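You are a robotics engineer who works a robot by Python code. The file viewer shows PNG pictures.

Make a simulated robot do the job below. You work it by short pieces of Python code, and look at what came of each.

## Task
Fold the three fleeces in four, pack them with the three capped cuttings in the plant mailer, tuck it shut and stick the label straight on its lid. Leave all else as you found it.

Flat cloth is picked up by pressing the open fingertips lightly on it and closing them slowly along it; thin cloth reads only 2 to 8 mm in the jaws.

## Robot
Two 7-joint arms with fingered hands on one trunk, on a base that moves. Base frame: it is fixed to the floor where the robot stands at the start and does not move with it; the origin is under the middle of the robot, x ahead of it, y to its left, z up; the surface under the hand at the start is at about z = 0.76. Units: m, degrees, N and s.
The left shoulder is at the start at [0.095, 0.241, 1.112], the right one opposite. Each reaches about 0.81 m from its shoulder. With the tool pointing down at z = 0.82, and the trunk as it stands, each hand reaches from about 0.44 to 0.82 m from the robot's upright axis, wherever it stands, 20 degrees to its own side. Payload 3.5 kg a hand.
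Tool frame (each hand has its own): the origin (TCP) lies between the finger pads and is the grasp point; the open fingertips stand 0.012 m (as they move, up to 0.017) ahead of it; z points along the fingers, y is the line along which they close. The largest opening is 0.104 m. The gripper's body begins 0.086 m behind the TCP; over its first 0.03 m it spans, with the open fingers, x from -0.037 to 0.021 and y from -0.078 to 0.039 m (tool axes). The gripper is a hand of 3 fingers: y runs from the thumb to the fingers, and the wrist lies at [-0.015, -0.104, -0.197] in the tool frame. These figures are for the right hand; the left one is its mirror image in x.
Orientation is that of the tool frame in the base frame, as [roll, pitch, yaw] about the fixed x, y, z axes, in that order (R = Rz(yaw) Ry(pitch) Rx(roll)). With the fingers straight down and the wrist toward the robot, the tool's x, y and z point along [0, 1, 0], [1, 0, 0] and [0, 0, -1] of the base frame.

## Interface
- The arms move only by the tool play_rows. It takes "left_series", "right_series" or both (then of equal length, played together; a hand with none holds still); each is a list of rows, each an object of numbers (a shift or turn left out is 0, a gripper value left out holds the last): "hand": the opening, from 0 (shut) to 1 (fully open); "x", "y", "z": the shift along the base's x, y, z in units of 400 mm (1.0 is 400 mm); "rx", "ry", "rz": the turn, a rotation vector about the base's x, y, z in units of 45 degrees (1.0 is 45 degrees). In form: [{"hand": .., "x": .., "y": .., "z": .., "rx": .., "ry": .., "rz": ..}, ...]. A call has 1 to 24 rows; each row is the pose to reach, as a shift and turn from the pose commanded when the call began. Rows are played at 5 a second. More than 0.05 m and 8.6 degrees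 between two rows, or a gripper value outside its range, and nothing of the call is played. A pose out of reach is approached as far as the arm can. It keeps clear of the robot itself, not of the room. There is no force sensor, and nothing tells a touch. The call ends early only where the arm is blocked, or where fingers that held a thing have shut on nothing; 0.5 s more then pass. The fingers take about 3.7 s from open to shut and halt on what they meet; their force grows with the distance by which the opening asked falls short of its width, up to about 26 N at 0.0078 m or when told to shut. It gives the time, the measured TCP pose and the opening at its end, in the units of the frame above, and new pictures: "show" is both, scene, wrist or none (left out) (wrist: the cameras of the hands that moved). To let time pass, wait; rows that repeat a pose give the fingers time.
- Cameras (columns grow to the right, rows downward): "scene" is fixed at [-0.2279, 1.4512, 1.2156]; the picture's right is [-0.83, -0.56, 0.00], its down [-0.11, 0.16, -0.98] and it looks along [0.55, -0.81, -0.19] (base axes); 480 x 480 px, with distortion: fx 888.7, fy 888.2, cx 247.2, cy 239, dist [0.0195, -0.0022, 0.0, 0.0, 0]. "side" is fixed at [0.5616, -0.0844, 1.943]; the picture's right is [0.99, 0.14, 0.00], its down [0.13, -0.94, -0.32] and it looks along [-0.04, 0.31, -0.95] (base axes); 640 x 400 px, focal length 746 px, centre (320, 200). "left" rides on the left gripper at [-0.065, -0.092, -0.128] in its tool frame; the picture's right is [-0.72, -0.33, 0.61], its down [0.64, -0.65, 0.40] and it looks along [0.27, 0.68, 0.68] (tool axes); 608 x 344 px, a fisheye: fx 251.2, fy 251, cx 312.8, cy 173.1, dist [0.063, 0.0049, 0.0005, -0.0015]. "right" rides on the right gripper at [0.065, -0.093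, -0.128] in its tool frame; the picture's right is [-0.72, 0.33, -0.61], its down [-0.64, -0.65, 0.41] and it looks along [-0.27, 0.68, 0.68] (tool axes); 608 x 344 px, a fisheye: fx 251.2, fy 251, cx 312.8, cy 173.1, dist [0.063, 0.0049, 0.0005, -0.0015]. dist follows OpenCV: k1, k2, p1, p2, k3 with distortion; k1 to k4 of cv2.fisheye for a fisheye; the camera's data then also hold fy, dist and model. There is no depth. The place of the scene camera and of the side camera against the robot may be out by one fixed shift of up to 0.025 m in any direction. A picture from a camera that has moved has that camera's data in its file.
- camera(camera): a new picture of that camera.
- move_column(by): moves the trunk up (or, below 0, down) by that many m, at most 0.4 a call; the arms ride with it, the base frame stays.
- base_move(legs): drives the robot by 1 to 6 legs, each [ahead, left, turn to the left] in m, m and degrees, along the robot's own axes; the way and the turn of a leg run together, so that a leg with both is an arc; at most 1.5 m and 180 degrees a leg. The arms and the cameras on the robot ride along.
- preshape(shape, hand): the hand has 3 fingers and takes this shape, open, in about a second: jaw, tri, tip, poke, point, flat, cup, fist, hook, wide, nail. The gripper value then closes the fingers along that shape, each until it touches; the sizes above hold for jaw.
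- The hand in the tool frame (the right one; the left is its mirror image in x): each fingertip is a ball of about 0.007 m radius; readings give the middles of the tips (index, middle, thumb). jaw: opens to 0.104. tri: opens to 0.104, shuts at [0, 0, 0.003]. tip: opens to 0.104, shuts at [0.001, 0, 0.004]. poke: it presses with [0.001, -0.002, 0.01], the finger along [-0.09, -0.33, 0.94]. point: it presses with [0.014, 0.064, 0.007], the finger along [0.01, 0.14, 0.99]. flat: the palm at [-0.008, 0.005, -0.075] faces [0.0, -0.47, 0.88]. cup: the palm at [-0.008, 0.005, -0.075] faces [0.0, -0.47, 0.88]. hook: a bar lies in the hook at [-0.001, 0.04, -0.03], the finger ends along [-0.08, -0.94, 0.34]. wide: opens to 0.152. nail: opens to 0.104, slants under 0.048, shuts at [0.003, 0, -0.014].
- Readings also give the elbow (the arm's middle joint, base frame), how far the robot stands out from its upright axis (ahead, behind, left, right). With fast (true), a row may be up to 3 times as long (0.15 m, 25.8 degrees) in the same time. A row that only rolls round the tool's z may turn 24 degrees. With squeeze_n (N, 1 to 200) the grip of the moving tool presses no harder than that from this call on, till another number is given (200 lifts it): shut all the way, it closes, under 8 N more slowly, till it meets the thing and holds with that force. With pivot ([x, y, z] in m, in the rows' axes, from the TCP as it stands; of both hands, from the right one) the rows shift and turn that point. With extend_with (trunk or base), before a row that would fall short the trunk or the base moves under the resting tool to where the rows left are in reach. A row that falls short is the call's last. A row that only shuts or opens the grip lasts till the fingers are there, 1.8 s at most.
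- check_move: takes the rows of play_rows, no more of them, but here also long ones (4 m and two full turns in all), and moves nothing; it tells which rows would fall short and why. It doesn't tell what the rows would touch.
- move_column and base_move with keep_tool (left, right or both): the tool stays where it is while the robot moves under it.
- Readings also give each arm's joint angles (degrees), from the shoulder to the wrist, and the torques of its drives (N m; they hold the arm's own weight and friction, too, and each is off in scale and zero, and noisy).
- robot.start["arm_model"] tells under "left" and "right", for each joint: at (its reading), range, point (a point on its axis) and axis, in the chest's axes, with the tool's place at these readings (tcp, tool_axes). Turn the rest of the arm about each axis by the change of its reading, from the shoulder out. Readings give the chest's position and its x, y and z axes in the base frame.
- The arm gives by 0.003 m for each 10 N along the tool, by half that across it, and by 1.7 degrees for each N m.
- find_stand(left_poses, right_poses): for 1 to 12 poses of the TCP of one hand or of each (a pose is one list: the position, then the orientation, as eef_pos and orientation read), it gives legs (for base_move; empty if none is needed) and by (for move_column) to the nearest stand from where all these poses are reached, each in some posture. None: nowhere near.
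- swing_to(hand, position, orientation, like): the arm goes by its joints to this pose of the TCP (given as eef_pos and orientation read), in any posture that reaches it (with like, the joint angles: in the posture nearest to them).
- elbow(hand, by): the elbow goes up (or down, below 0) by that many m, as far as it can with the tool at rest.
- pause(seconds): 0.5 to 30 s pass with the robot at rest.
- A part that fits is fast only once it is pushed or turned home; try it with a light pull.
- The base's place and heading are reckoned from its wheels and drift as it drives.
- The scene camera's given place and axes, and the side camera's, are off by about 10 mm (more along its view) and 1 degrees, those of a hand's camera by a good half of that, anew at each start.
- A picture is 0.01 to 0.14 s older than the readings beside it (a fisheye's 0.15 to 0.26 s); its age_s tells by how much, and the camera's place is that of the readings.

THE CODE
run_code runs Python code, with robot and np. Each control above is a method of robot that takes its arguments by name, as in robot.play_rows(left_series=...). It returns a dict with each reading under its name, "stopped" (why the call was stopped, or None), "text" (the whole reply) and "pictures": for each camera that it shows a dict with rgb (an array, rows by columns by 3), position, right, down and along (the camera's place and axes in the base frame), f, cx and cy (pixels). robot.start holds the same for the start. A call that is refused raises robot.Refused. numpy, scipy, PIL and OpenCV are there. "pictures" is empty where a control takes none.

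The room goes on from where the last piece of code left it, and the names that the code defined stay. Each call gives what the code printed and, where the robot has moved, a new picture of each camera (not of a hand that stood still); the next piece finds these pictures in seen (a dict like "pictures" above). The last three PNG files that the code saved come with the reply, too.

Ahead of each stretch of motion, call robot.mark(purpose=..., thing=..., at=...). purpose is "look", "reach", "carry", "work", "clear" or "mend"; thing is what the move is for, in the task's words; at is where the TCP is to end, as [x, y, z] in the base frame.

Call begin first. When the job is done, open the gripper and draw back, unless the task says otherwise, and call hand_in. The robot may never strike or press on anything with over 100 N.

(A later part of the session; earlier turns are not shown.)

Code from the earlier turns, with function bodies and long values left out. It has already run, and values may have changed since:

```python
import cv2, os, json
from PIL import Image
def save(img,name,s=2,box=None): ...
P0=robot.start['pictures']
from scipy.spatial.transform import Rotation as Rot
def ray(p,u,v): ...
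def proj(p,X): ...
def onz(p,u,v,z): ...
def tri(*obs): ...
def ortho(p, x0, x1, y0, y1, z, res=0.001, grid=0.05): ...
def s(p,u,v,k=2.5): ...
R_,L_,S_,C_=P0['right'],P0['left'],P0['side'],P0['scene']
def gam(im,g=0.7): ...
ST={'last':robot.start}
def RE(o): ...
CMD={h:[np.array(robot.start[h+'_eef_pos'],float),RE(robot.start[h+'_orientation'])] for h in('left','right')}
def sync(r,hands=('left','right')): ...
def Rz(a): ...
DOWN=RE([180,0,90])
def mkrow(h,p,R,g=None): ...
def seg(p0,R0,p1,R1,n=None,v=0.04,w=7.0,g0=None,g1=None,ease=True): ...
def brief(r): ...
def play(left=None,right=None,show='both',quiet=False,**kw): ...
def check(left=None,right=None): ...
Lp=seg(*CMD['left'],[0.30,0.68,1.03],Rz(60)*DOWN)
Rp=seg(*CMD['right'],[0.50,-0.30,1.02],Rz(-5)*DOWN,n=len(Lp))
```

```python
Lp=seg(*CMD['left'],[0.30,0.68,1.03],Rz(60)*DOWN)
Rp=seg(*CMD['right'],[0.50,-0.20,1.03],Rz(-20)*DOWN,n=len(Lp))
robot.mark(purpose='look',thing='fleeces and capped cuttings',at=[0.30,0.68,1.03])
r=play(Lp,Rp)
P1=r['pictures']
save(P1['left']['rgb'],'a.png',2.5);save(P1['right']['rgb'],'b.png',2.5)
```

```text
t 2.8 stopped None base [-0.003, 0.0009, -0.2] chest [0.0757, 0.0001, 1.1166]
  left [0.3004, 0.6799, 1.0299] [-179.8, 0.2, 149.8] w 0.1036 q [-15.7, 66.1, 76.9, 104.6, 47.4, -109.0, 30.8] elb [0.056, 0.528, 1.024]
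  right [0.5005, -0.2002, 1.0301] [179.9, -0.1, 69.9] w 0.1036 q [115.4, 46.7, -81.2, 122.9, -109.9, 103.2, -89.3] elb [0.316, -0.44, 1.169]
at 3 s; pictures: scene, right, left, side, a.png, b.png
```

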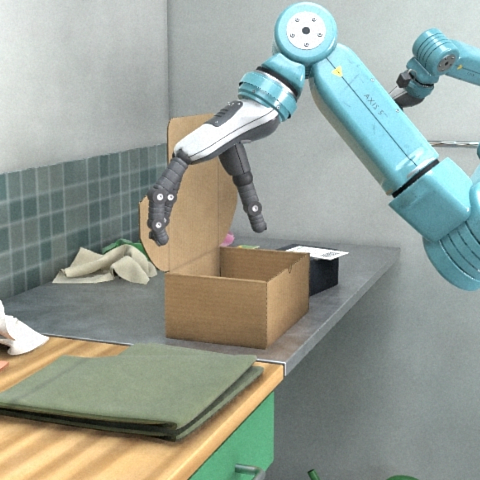

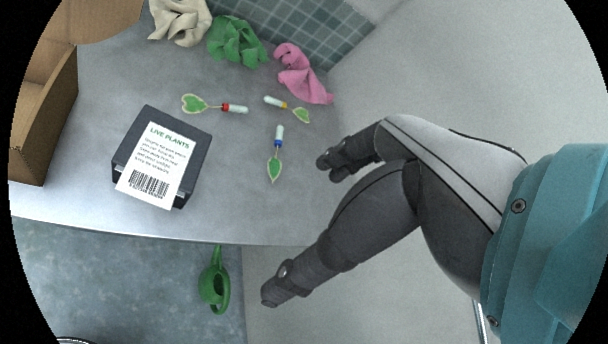

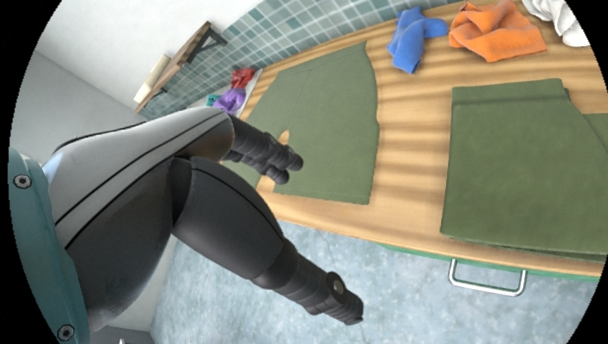

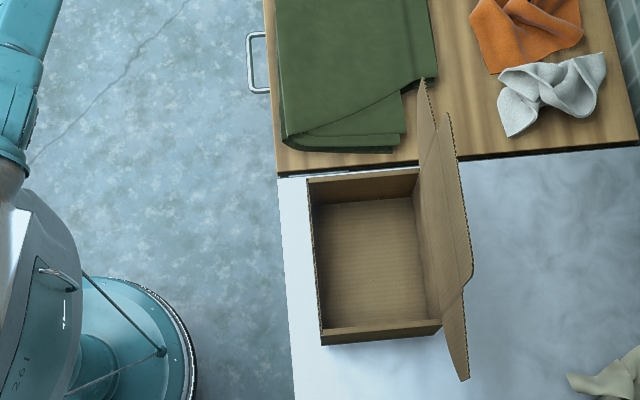

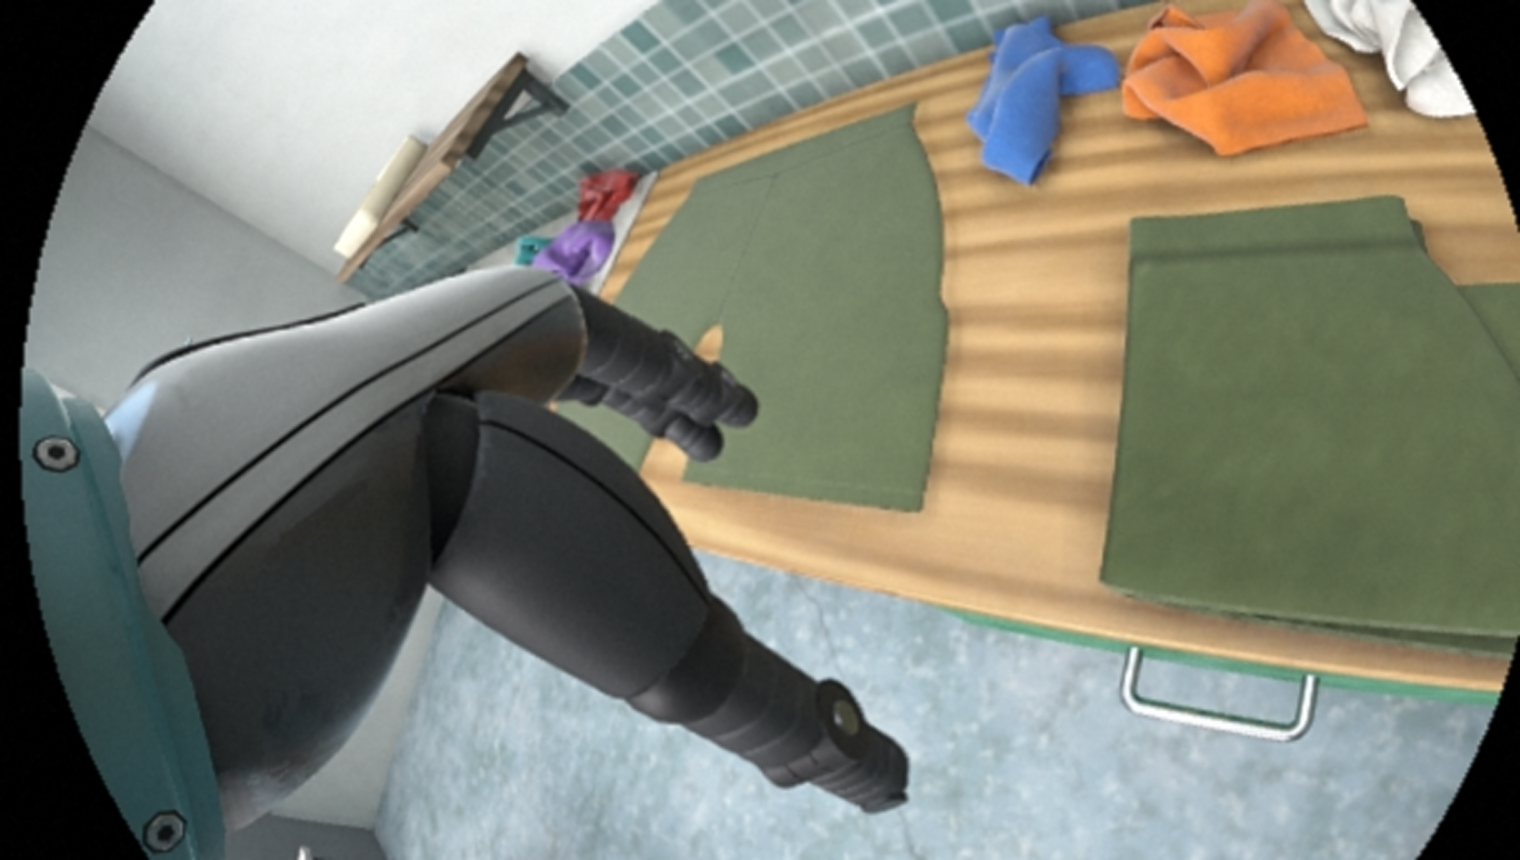

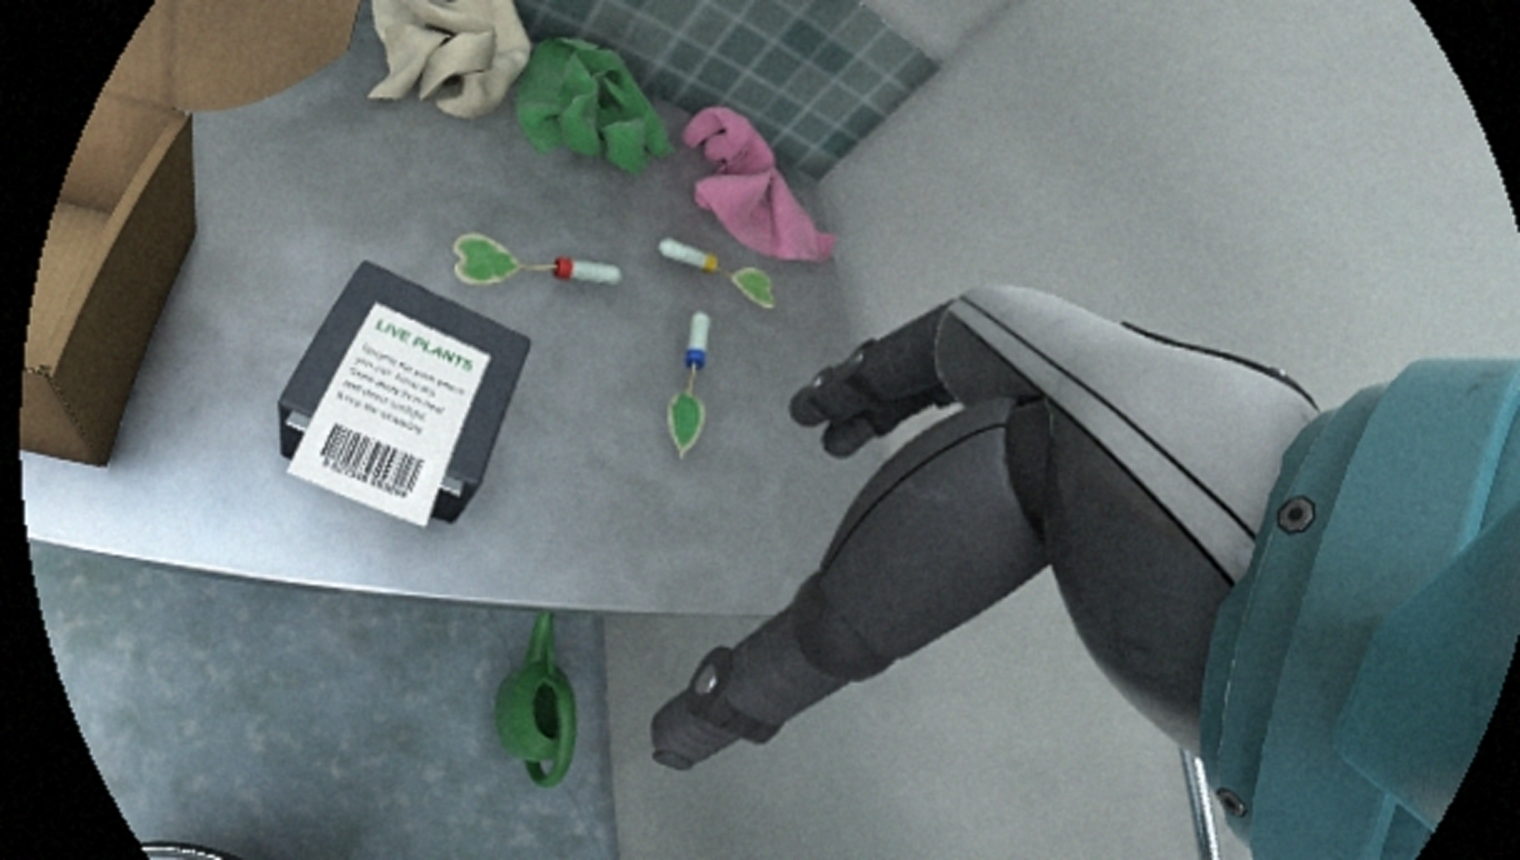

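```python
def persp(p,target,fov=40,size=900):
    t=np.asarray(target,float)-p['position']; t/=np.linalg.norm(t)
    rr=np.cross(t,[0,0,1.]); rr/=np.linalg.norm(rr); dd=np.cross(t,rr)
    a=np.linspace(-1,1,size)*np.tan(np.radians(fov/2))
    X=p['position']+t+a[None,:,None]*rr+a[:,None,None]*dd
    uv=proj(p,X).astype(np.float32)
    return cv2.remap(p['rgb'],uv[...,0],uv[...,1],cv2.INTER_CUBIC)
Image.fromarray(ortho(P1['left'],0.0,1.1,0.4,2.2,0.76,res=0.00125,grid=0.1)).save('a.png')
Image.fromarray(ortho(P1['right'],0.4,1.3,-0.7,0.2,0.76,res=0.0008,grid=0.05)).save('b.png')
o,d=ray(P1['left'],200,85)
Image.fromarray(persp(P1['left'],o+d,50,1100)).save('c.png')
```

```text
at 3 s; pictures: a.png, b.png, c.png
```

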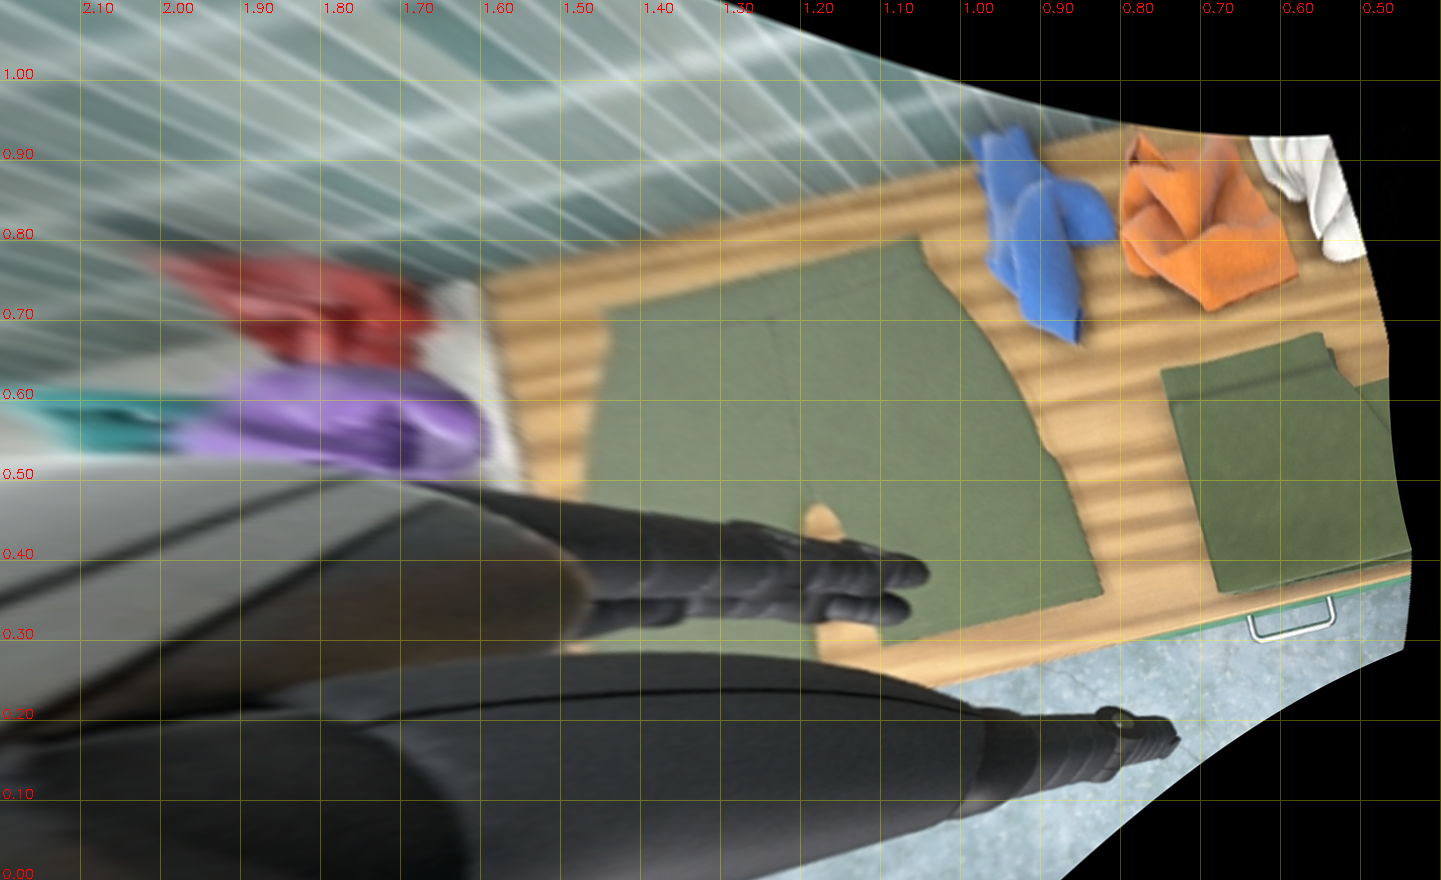

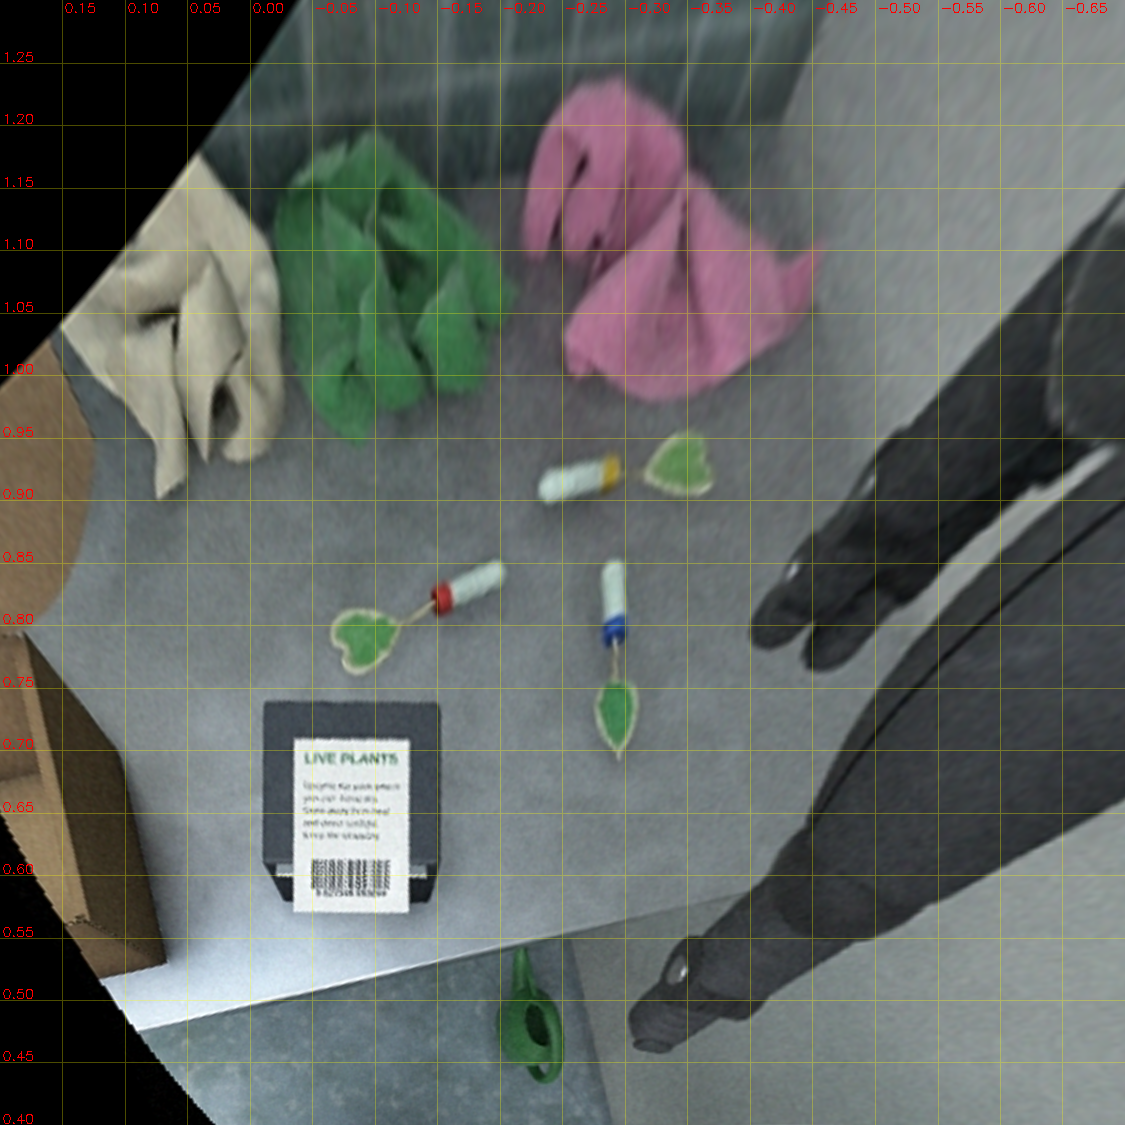

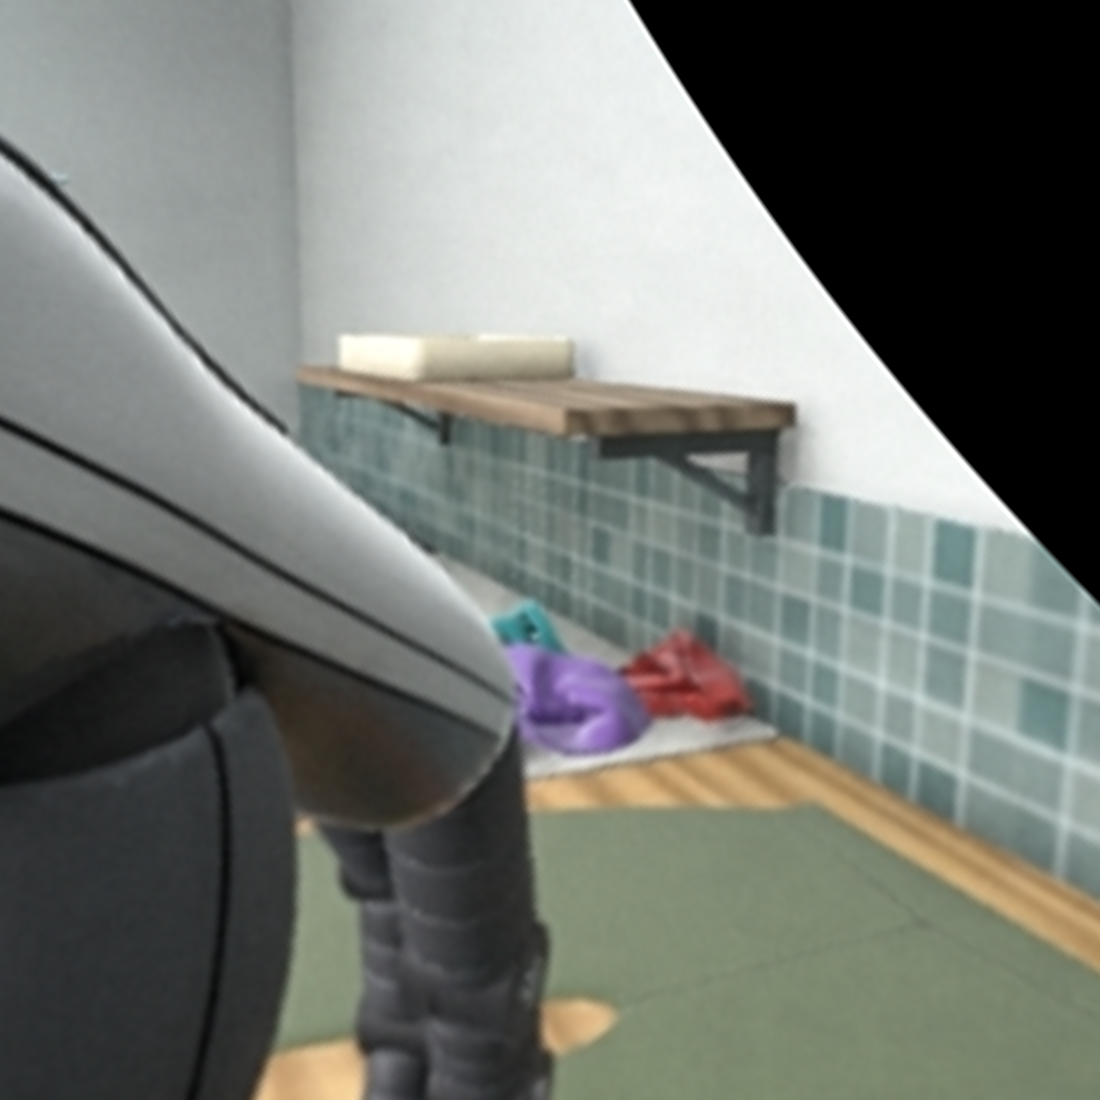

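```python
REL={}
for h in('left','right'):
    p=P1[h];Rt=RE(r[h+'_orientation']);t=np.array(r[h+'_eef_pos'])
    REL[h]={k:Rt.inv().apply(p[k]-(t if k=='position' else 0)) for k in('position','right','down','along')}
def campose(h,t,Rt):
    p={k:v for k,v in P1[h].items() if k!='rgb'}
    for k in REL[h]: p[k]=Rt.apply(REL[h][k])+(np.asarray(t) if k=='position' else 0)
    return p
pts=[[0.2,1.6,.76],[0.75,1.65,.76],[0.0,2.3,.76],[0.55,2.4,.76],[-0.2,3,.76],[0.5,2.2,1.1],[-1,2,0.76]]
for yaw,pos in[(105,[0.12,0.80,1.25]),(115,[0.10,0.80,1.22])]:
  for tilt in(0,15):
    Rt=Rz(yaw)*Rot.from_euler('y',-tilt,degrees=True)*DOWN
    print(yaw,tilt,proj(campose('left',pos,Rt),pts).round().tolist())
    print(check(seg(*CMD['left'],pos,Rt))[:300])
```

```text
105 0 [[378.0, 64.0], [484.0, -9.0], [315.0, 29.0], [382.0, -26.0], [286.0, 15.0], [355.0, -65.0], [211.0, 142.0]]
left hand would fall short: row 6, 7, 8, 9, 10 (row 6: joint 1, 6 at its end (1 is at the shoulder); short by 0.038 m and 6.0 degrees; another posture of the arm reaches the last pose; with extend_with the robot looks for a place from which the rows are in reach)
left fingertips at the last pose, as
105 15 [[416.0, 107.0], [519.0, 31.0], [358.0, 75.0], [422.0, 22.0], [332.0, 62.0], [394.0, -16.0], [252.0, 179.0]]
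left hand would fall short: row 7, 8, 9, 10 (row 7: joint 1, 6 at its end (1 is at the shoulder); short by 0.018 m and 3.0 degrees; another posture of the arm reaches the last pose; with extend_with the robot looks for a place from which the rows are in reach)
left fingertips at the last pose, as no
115 0 [[411.0, 40.0], [534.0, -22.0], [349.0, -1.0], [426.0, -51.0], [321.0, -18.0], [400.0, -97.0], [231.0, 105.0]]
left hand would fall short: row 6, 7, 8, 9, 10 (row 6: joint 1, 6 at its end (1 is at the shoulder); short by 0.033 m and 6.0 degrees; another posture of the arm reaches the last pose; with extend_with the robot looks for a place from which the rows are in reach)
left fingertips at the last pose, as
115 15 [[449.0, 83.0], [567.0, 14.0], [391.0, 46.0], [463.0, -4.0], [365.0, 31.0], [435.0, -48.0], [274.0, 144.0]]
left hand would fall short: row 8, 9, 10, 11 (row 8: joint 1, 6 at its end (1 is at the shoulder); short by 0.032 m and 6.0 degrees; another posture of the arm reaches the last pose; with extend_with the robot looks for a place from which the rows are in reach)
left fingertips at the last pose, as n
at 3 s; pictures: scene, side
```

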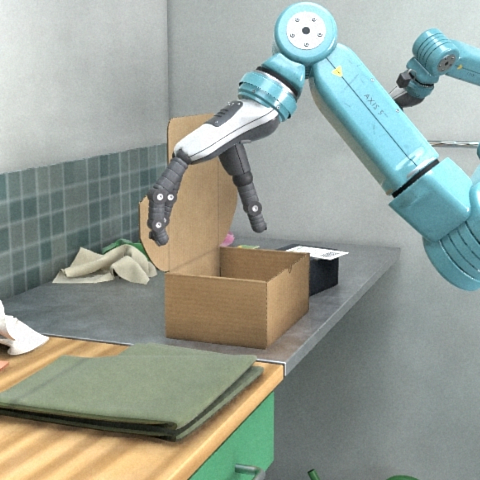

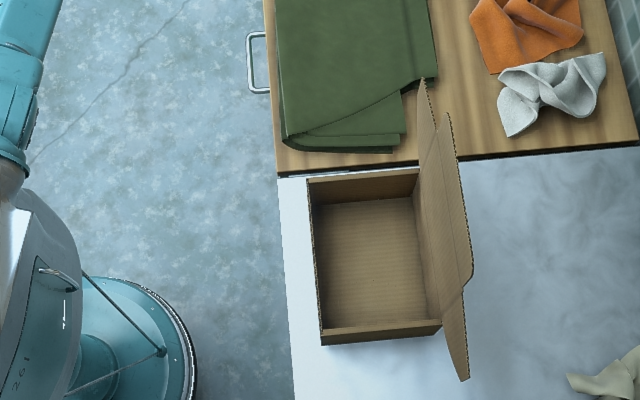

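```python
for yaw,pos,tilt in[(95,[0.2,0.85,1.28],30),(90,[0.22,0.85,1.3],35),(100,[0.18,0.88,1.25],30)]:
    Rt=Rz(yaw)*Rot.from_euler('y',-tilt,degrees=True)*DOWN
    print(yaw,tilt,proj(campose('left',pos,Rt),pts).round().tolist())
    print(check(seg(*CMD['left'],pos,Rt))[:200])
```

```text
95 30 [[418.0, 191.0], [514.0, 105.0], [364.0, 159.0], [423.0, 103.0], [341.0, 145.0], [393.0, 70.0], [259.0, 260.0]]
every row is in reach
left fingertips at the last pose, as now bent (base frame): [[0.202, 0.902, 1.306], [0.184, 0.902, 1.306], [0.204, 0.8, 1.249]]
90 35 [[416.0, 222.0], [509.0, 134.0], [363.0, 190.0], [420.0, 135.0], [339.0, 177.0], [390.0, 103.0], [257.0, 291.0]]
every row is in reach
left fingertips at the last pose, as now bent (base frame): [[0.226, 0.899, 1.331], [0.209, 0.901, 1.331], [0.22, 0.803, 1.265]]
100 30 [[433.0, 178.0], [538.0, 90.0], [378.0, 143.0], [441.0, 87.0], [355.0, 129.0], [410.0, 51.0], [268.0, 244.0]]
every row is in reach
left fingertips at the last pose, as now bent (base frame): [[0.177, 0.932, 1.276], [0.16, 0.93, 1.276], [0.189, 0.831, 1.219]]
at 3 s; pictures: scene, side
```

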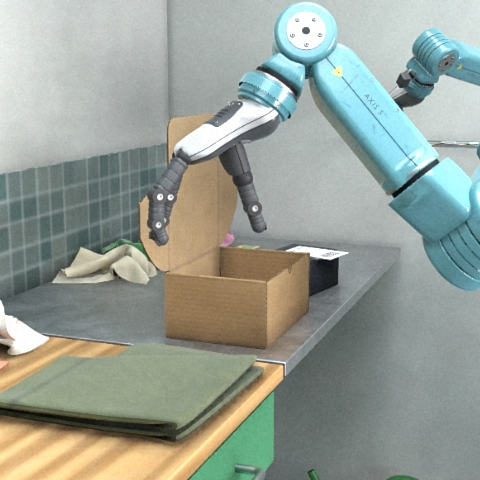

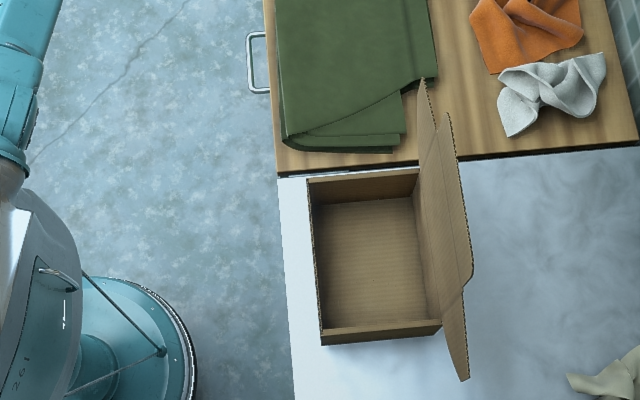

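```python
pos=[0.18,0.88,1.25];Rt=Rz(100)*Rot.from_euler('y',-30,degrees=True)*DOWN
robot.mark(purpose='look',thing='fleeces',at=pos)
r=play(seg(*CMD['left'],pos,Rt))
P2=r['pictures']
save(P2['left']['rgb'],'a.png',2.5)
Image.fromarray(persp(P2['left'],[0.3,2.2,0.85],45,1100)).save('b.png')
```

```text
t 5.4 stopped None base [-0.003, 0.0009, -0.2] chest [0.0757, -0.0001, 1.1166]
  left [0.1801, 0.8798, 1.2506] [150.3, 0.2, -170.1] w 0.1036 q [-11.8, 92.4, 92.6, 60.9, -0.1, -88.4, 23.7] elb [0.111, 0.541, 1.151]
  right [0.4999, -0.2004, 1.03] [179.9, -0.1, 70.0] w 0.1036 q [115.4, 46.7, -81.2, 123.0, -109.9, 103.3, -89.3] elb [0.316, -0.441, 1.169]
at 5 s; pictures: scene, left, side, a.png, b.png
```

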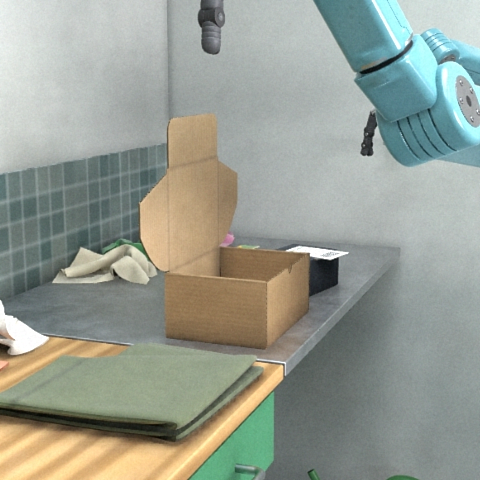

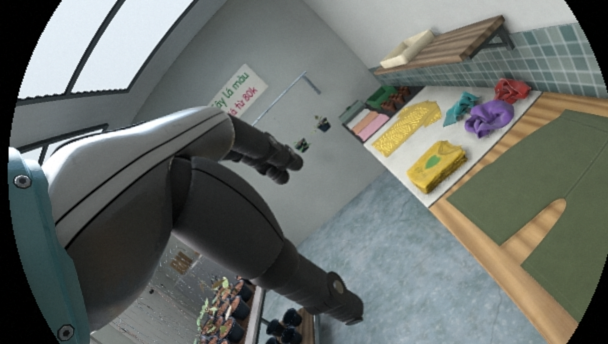

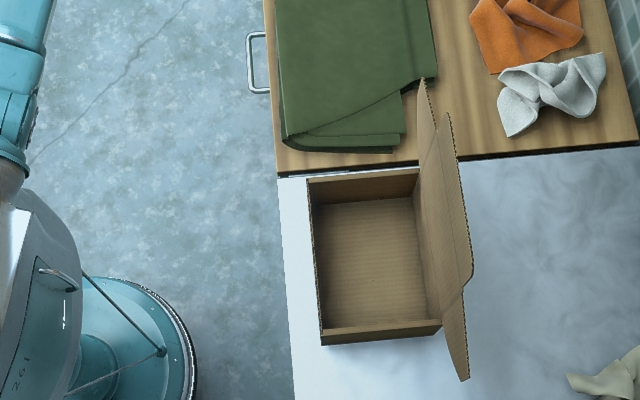

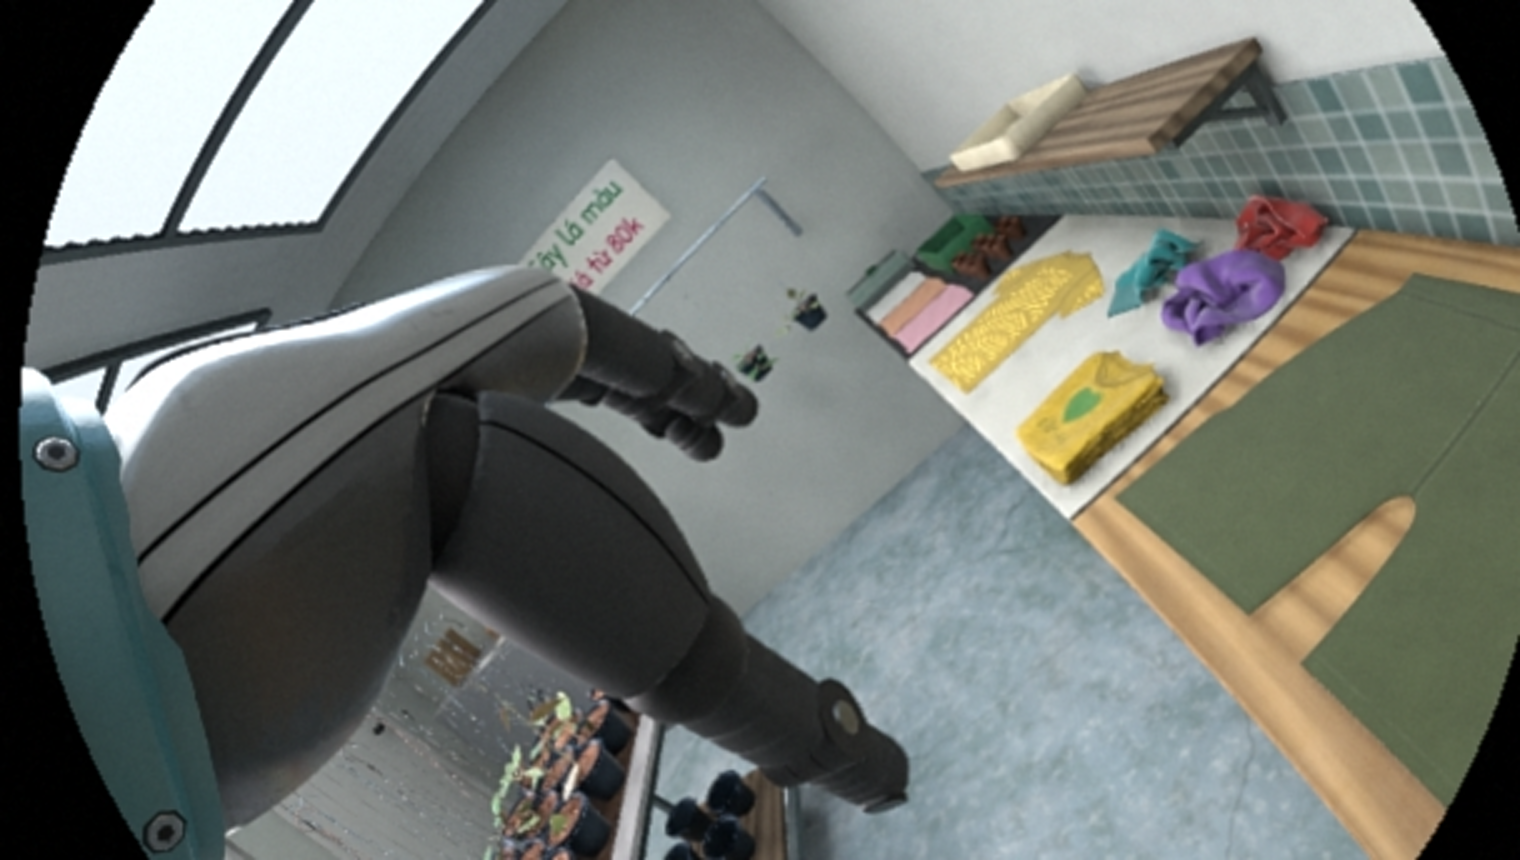

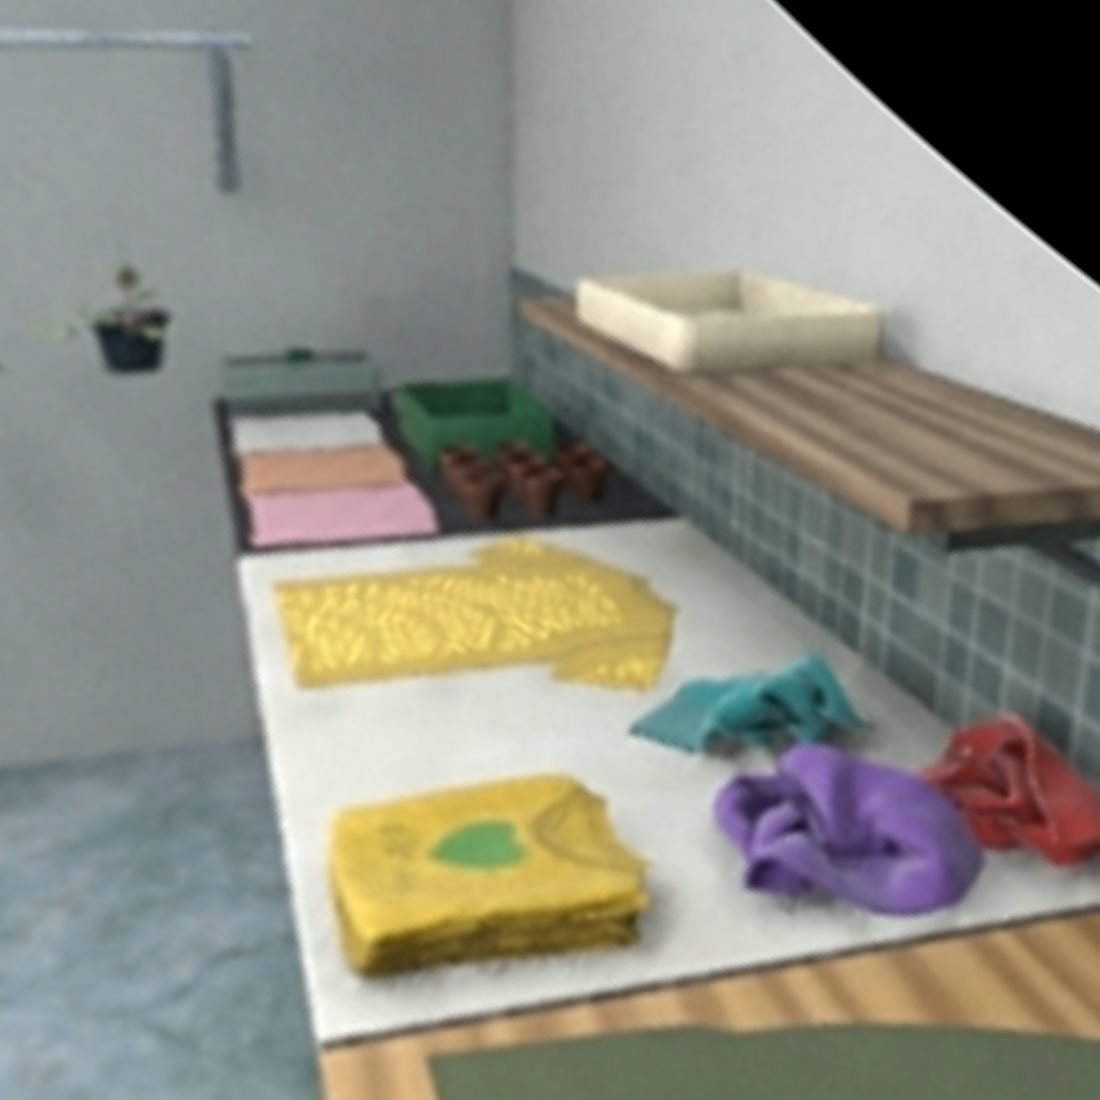

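```python
p=P2['left']
Image.fromarray(ortho(p,-2.0,1.0,0.5,4.2,0.0,res=0.003,grid=0.25)).save('a.png')
Image.fromarray(ortho(p,-0.6,0.9,1.3,3.9,0.76,res=0.002,grid=0.1)).save('b.png')
Image.fromarray(persp(p,[0.1,2.9,0.8],20,1000)).save('c.png')
print(proj(p,C_['position'])*2.5)
```

```text
[649.9813 447.517 ]
at 5 s; pictures: a.png, b.png, c.png
```

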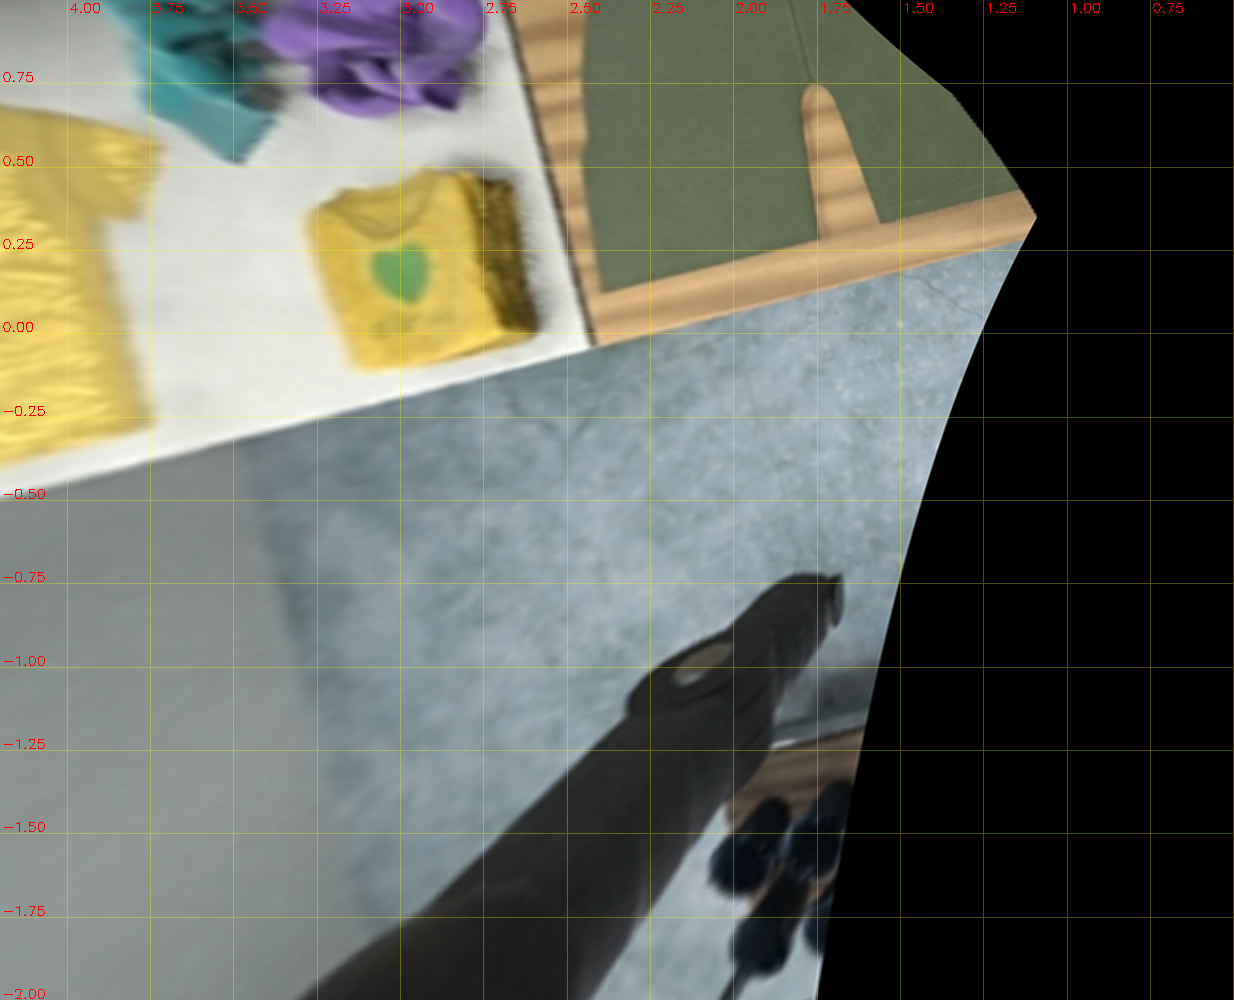

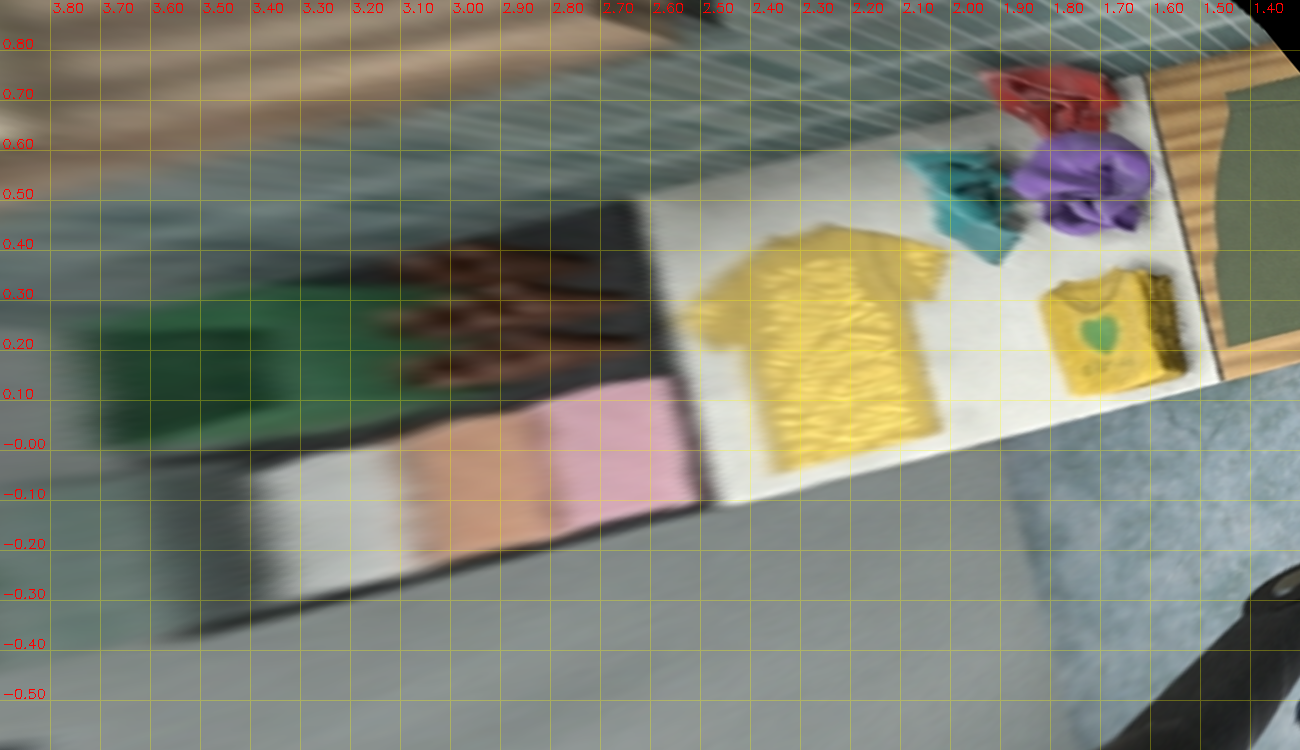

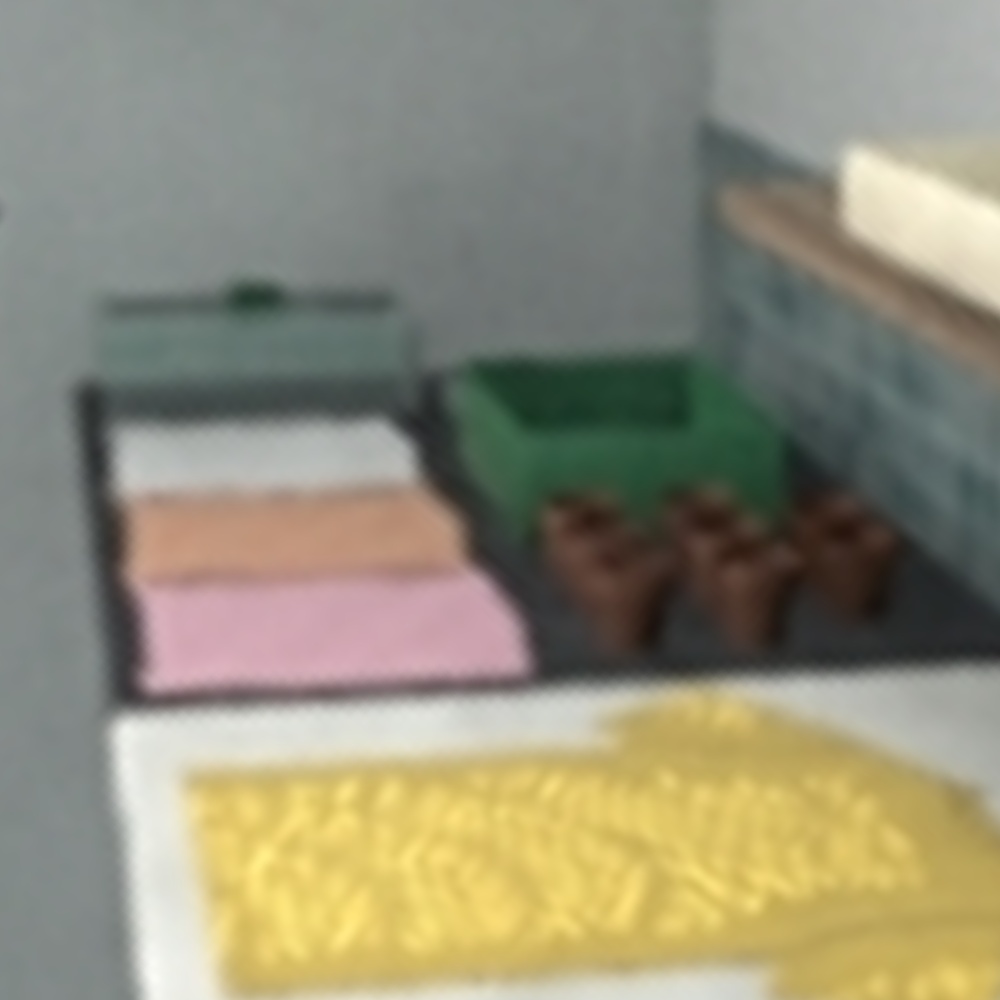

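```python
from scipy.optimize import least_squares
AM=robot.start['arm_model']
def chest(r):
    return np.array(r['chest position']),np.array(r['chest axes']).T
def fk(h,q,ch):
    m=AM[h];R=np.eye(3);t=np.zeros(3);pts=[]
    for i in range(7):
        a=np.array(m['axis'][i]);a=a/np.linalg.norm(a);p=np.array(m['point'][i])
        pts.append(R@p+t)
        Ri=Rot.from_rotvec(a*np.radians(q[i]-m['at'][i])).as_matrix()
        t=t+R@(p-Ri@p);R=R@Ri
    P=R@np.array(m['tcp'])+t; T=R@np.array(m['tool_axes']).T
    c,A=ch
    return A@P+c,Rot.from_matrix(A@T),np.array(pts)@A.T+c
for h in('left','right'):
    P,T,pts=fk(h,r[h+'_joint angles'],chest(r));print(P,r[h+'_eef_pos'],T.as_euler('xyz',degrees=True),pts[3],r[h+'_elbow'])
def ik(h,p,R,ch,q0,wq=1e-4):
    rg=np.array(AM[h]['range']);q0=np.clip(q0,rg[:,0]+.01,rg[:,1]-.01)
    def f(q):
        P,T,_=fk(h,q,ch)
        return np.r_[P-p,0.2*(T*R.inv()).as_rotvec(),wq*np.radians(q-q0)*10]
    s_=least_squares(f,q0,bounds=(rg[:,0],rg[:,1]));return s_.x,np.linalg.norm(s_.fun[:6])
def iks(h,p,R,ch,n=25,seed=0):
    rg=np.array(AM[h]['range']);rs=np.random.RandomState(seed);out=[]
    for i in range(n):
        q,e=ik(h,np.array(p),R,ch,rg[:,0]+(rg[:,1]-rg[:,0])*rs.rand(7))
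        if e<1e-3:
            out.append((np.min(np.minimum(q-rg[:,0],rg[:,1]-q)),q,fk(h,q,ch)[2][3]))
    return sorted(out,key=lambda a:-a[0])
c0=chest(robot.start)
for dz in(0,0.15):
  for p_ in([0.5,0.12,0.77],[0.72,0.12,0.77],[0.45,0.22,1.0]):
    print(dz,p_)
    for m_,q,e in iks('left',p_,DOWN,(c0[0]+[0,0,dz],c0[1]),14)[:4]: print('   ',round(m_),q.round(),e.round(2))
```

```text
[0.1803 0.8798 1.2507] [0.1801, 0.8798, 1.2506] [ 150.2809    0.289  -170.1982] [0.1108 0.5406 1.1507] [0.111, 0.541, 1.151]
[ 0.5    -0.2005  1.03  ] [0.4999, -0.2004, 1.03] [179.8779  -0.0741  69.9558] [ 0.3157 -0.4406  1.1689] [0.316, -0.441, 1.169]
0 [0.5, 0.12, 0.77]
    26 [  95.   35. -112.  118.   33.  -72.  100.] [0.35 0.39 1.07]
    22 [ 39.  25. -46. 118.  10. -93.  51.] [0.24 0.35 0.87]
    22 [ 24.   3. -23. 118.  -8. -93.  22.] [0.18 0.24 0.82]
    21 [ 31.  16. -35. 118.   2. -94.  38.] [0.21 0.31 0.84]
0 [0.72, 0.12, 0.77]
    32 [  84.   13.  -84.   50. -132.   53. -131.] [0.38 0.28 1.02]
    31 [ 71.   8. -51.  50.  25. -61.  35.] [0.36 0.26 0.97]
    29 [  98.   10. -118.   50. -109.   40. -121.] [0.39 0.27 1.08]
    21 [ 64.  -2. -23.  50.   4. -65.  21.] [0.35 0.22 0.95]
0 [0.45, 0.22, 1.0]
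    6 [ 102.   61.  -69.  138. -110.   94. -108.] [0.26 0.49 1.12]
    6 [  87.   57.  -52.  138. -114.  103. -111.] [0.28 0.48 1.08]
    0 [  73.   48.  -34.  138.   60. -115.   62.] [0.29 0.45 1.03]
    0 [ -1. 147.  20. 138. -99.  37. -92.] [0.18 0.4  1.36]
0.15 [0.5, 0.12, 0.77]
    49 [ 35.  26. -58.  95.   1. -66.  61.] [0.22 0.35 1.01]
    37 [  72.   29. -110.   95.   14.  -61.  101.] [0.33 0.36 1.11]
    34 [ 20.  11. -33.  95.  -8. -65.  38.] [0.16 0.28 0.97]
    27 [ 16.   4. -24.  95. -11. -63.  27.] [0.14 0.25 0.96]
0.15 [0.72, 0.12, 0.77]
0.15 [0.45, 0.22, 1.0]
    5 [  32.   39.  -25.  139.   26. -103.   45.] [0.2  0.42 1.05]
    5 [  36.   45.  -30.  139.   29. -100.   51.] [0.21 0.44 1.07]
    5 [  68.   62.  -68.  139. -142.   85. -107.] [0.24 0.49 1.18]
    5 [  59.   60.  -58.  139. -143.   88. -111.] [0.23 0.49 1.16]
at 5 s; pictures: none, as the robot has not moved
```

```python
Lp=seg(*CMD['left'],[0.48,0.22,0.98],Rz(0)*DOWN,n=20)
# bow the left hand's way outward so that it stays clear of the shoulder
Lp=[(p+np.array([0.10,0.03,0])*np.sin(np.pi*(i+1)/20),R,g) for i,(p,R,g) in enumerate(Lp)]
Rp=seg(*CMD['right'],[0.48,-0.22,0.98],DOWN,n=20)
print(check(Lp,Rp))
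def sim_legs(x,y,h,legs):
    for a,l,t in legs:
        for i in range(200):
            hh=np.radians(h+t*(i+.5)/200); x+=(a*np.cos(hh)-l*np.sin(hh))/200; y+=(a*np.sin(hh)+l*np.cos(hh))/200
        h+=t
    return x,y,h
TH=13.3
def uv(p): 
    c,s_=np.cos(np.radians(TH)),np.sin(np.radians(TH)); return np.array([c*p[0]+s_*p[1],-s_*p[0]+c*p[1]])
legs=[[-0.03,0.4,13.5],[0.01,1.1,0],[0.01,1.1,0]]
e=sim_legs(-0.003,0.001,-0.2,legs);print(e,uv(e))
```

```text
every row is in reach
left fingertips at the last pose, as now bent (base frame): [[0.538, 0.214, 0.977], [0.539, 0.231, 0.976], [0.421, 0.22, 0.978]]
right fingertips at the last pose, as now bent (base frame): [[0.538, -0.214, 0.977], [0.539, -0.231, 0.976], [0.421, -0.22, 0.978]]
(np.float64(-0.564903751588108), np.float64(2.539650818720077), 13.3) [0.0345 2.6015]
at 5 s; pictures: scene, side
```

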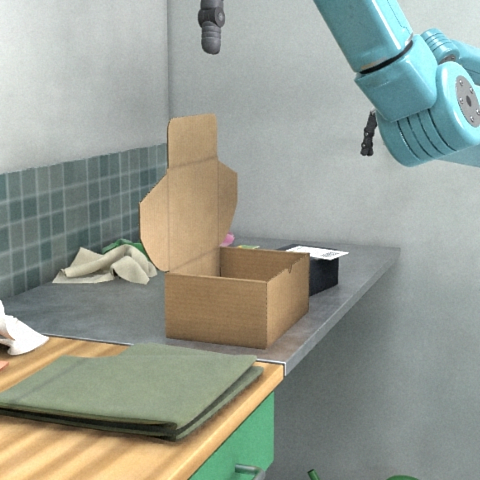

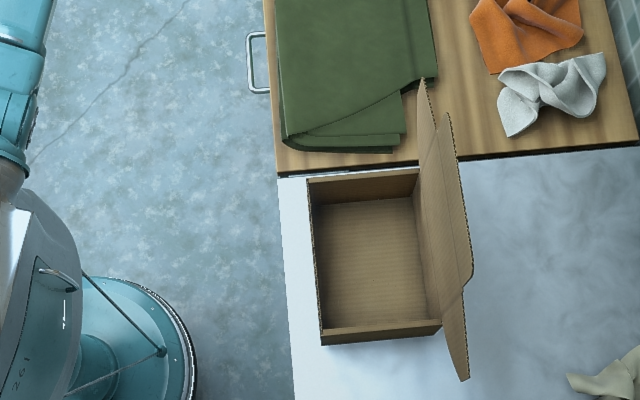

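```python
robot.mark(purpose='reach',thing='fleeces',at=[0.48,0.22,0.98])
r=play(Lp,Rp)
P3=r['pictures']
robot.mark(purpose='reach',thing='fleeces',at=[-0.15,2.86,0.98])
r=robot.base_move(legs=legs); print(r['text'][:300]); brief(r); sync(r); ST['last']=r
P4={h:robot.camera(camera=h)['pictures'][h] for h in('left','right')}
save(P4['left']['rgb'],'a.png',2.5);save(P4['right']['rgb'],'b.png',2.5)
```

```text
t 9.9 stopped None base [-0.003, 0.0009, -0.2] chest [0.0757, 0.0002, 1.1164]
  left [0.4798, 0.2199, 0.9803] [179.9, 0.0, 89.9] w 0.1036 q [-46.0, 120.9, 68.6, 132.4, 69.9, -73.1, 76.7] elb [0.252, 0.486, 1.197]
  right [0.4799, -0.2196, 0.9806] [179.9, 0.2, 89.8] w 0.1037 q [108.8, 60.4, -82.6, 132.4, -114.0, 86.1, -108.1] elb [0.267, -0.489, 1.136]
time_s: 23.1
left_eef_pos: [-0.1809, 2.9171, 0.9799]
left_orientation: [179.9, 0.1, 103.5]
left_width: 0.1036
left_shape: jaw
left_fingertips: [[-0.0065, 0.0579, 0.0028], [0.0113, 0.0588, 0.0033], [-0.0006, -0.0581, 0.0025]]
left_joint angles: [-46.1, 120.8, 68.6, 132.4, 69.9, -73.0, 76.8]
left_join
t 23.1 stopped None base [-0.5972, 2.5884, 13.9] chest [-0.5225, 2.6086, 1.1164]
  left [-0.1809, 2.9171, 0.9799] [179.9, 0.1, 103.5] w 0.1036 q [-46.1, 120.8, 68.6, 132.4, 69.9, -73.0, 76.8] elb [-0.465, 3.122, 1.197]
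  right [-0.0778, 2.4893, 0.9802] [179.9, 0.2, 103.3] w 0.1037 q [108.7, 60.4, -82.6, 132.4, -114.1, 86.1, -108.1] elb [-0.222, 2.178, 1.136]
at 23 s; pictures: scene, right, left, side, a.png, b.png
```

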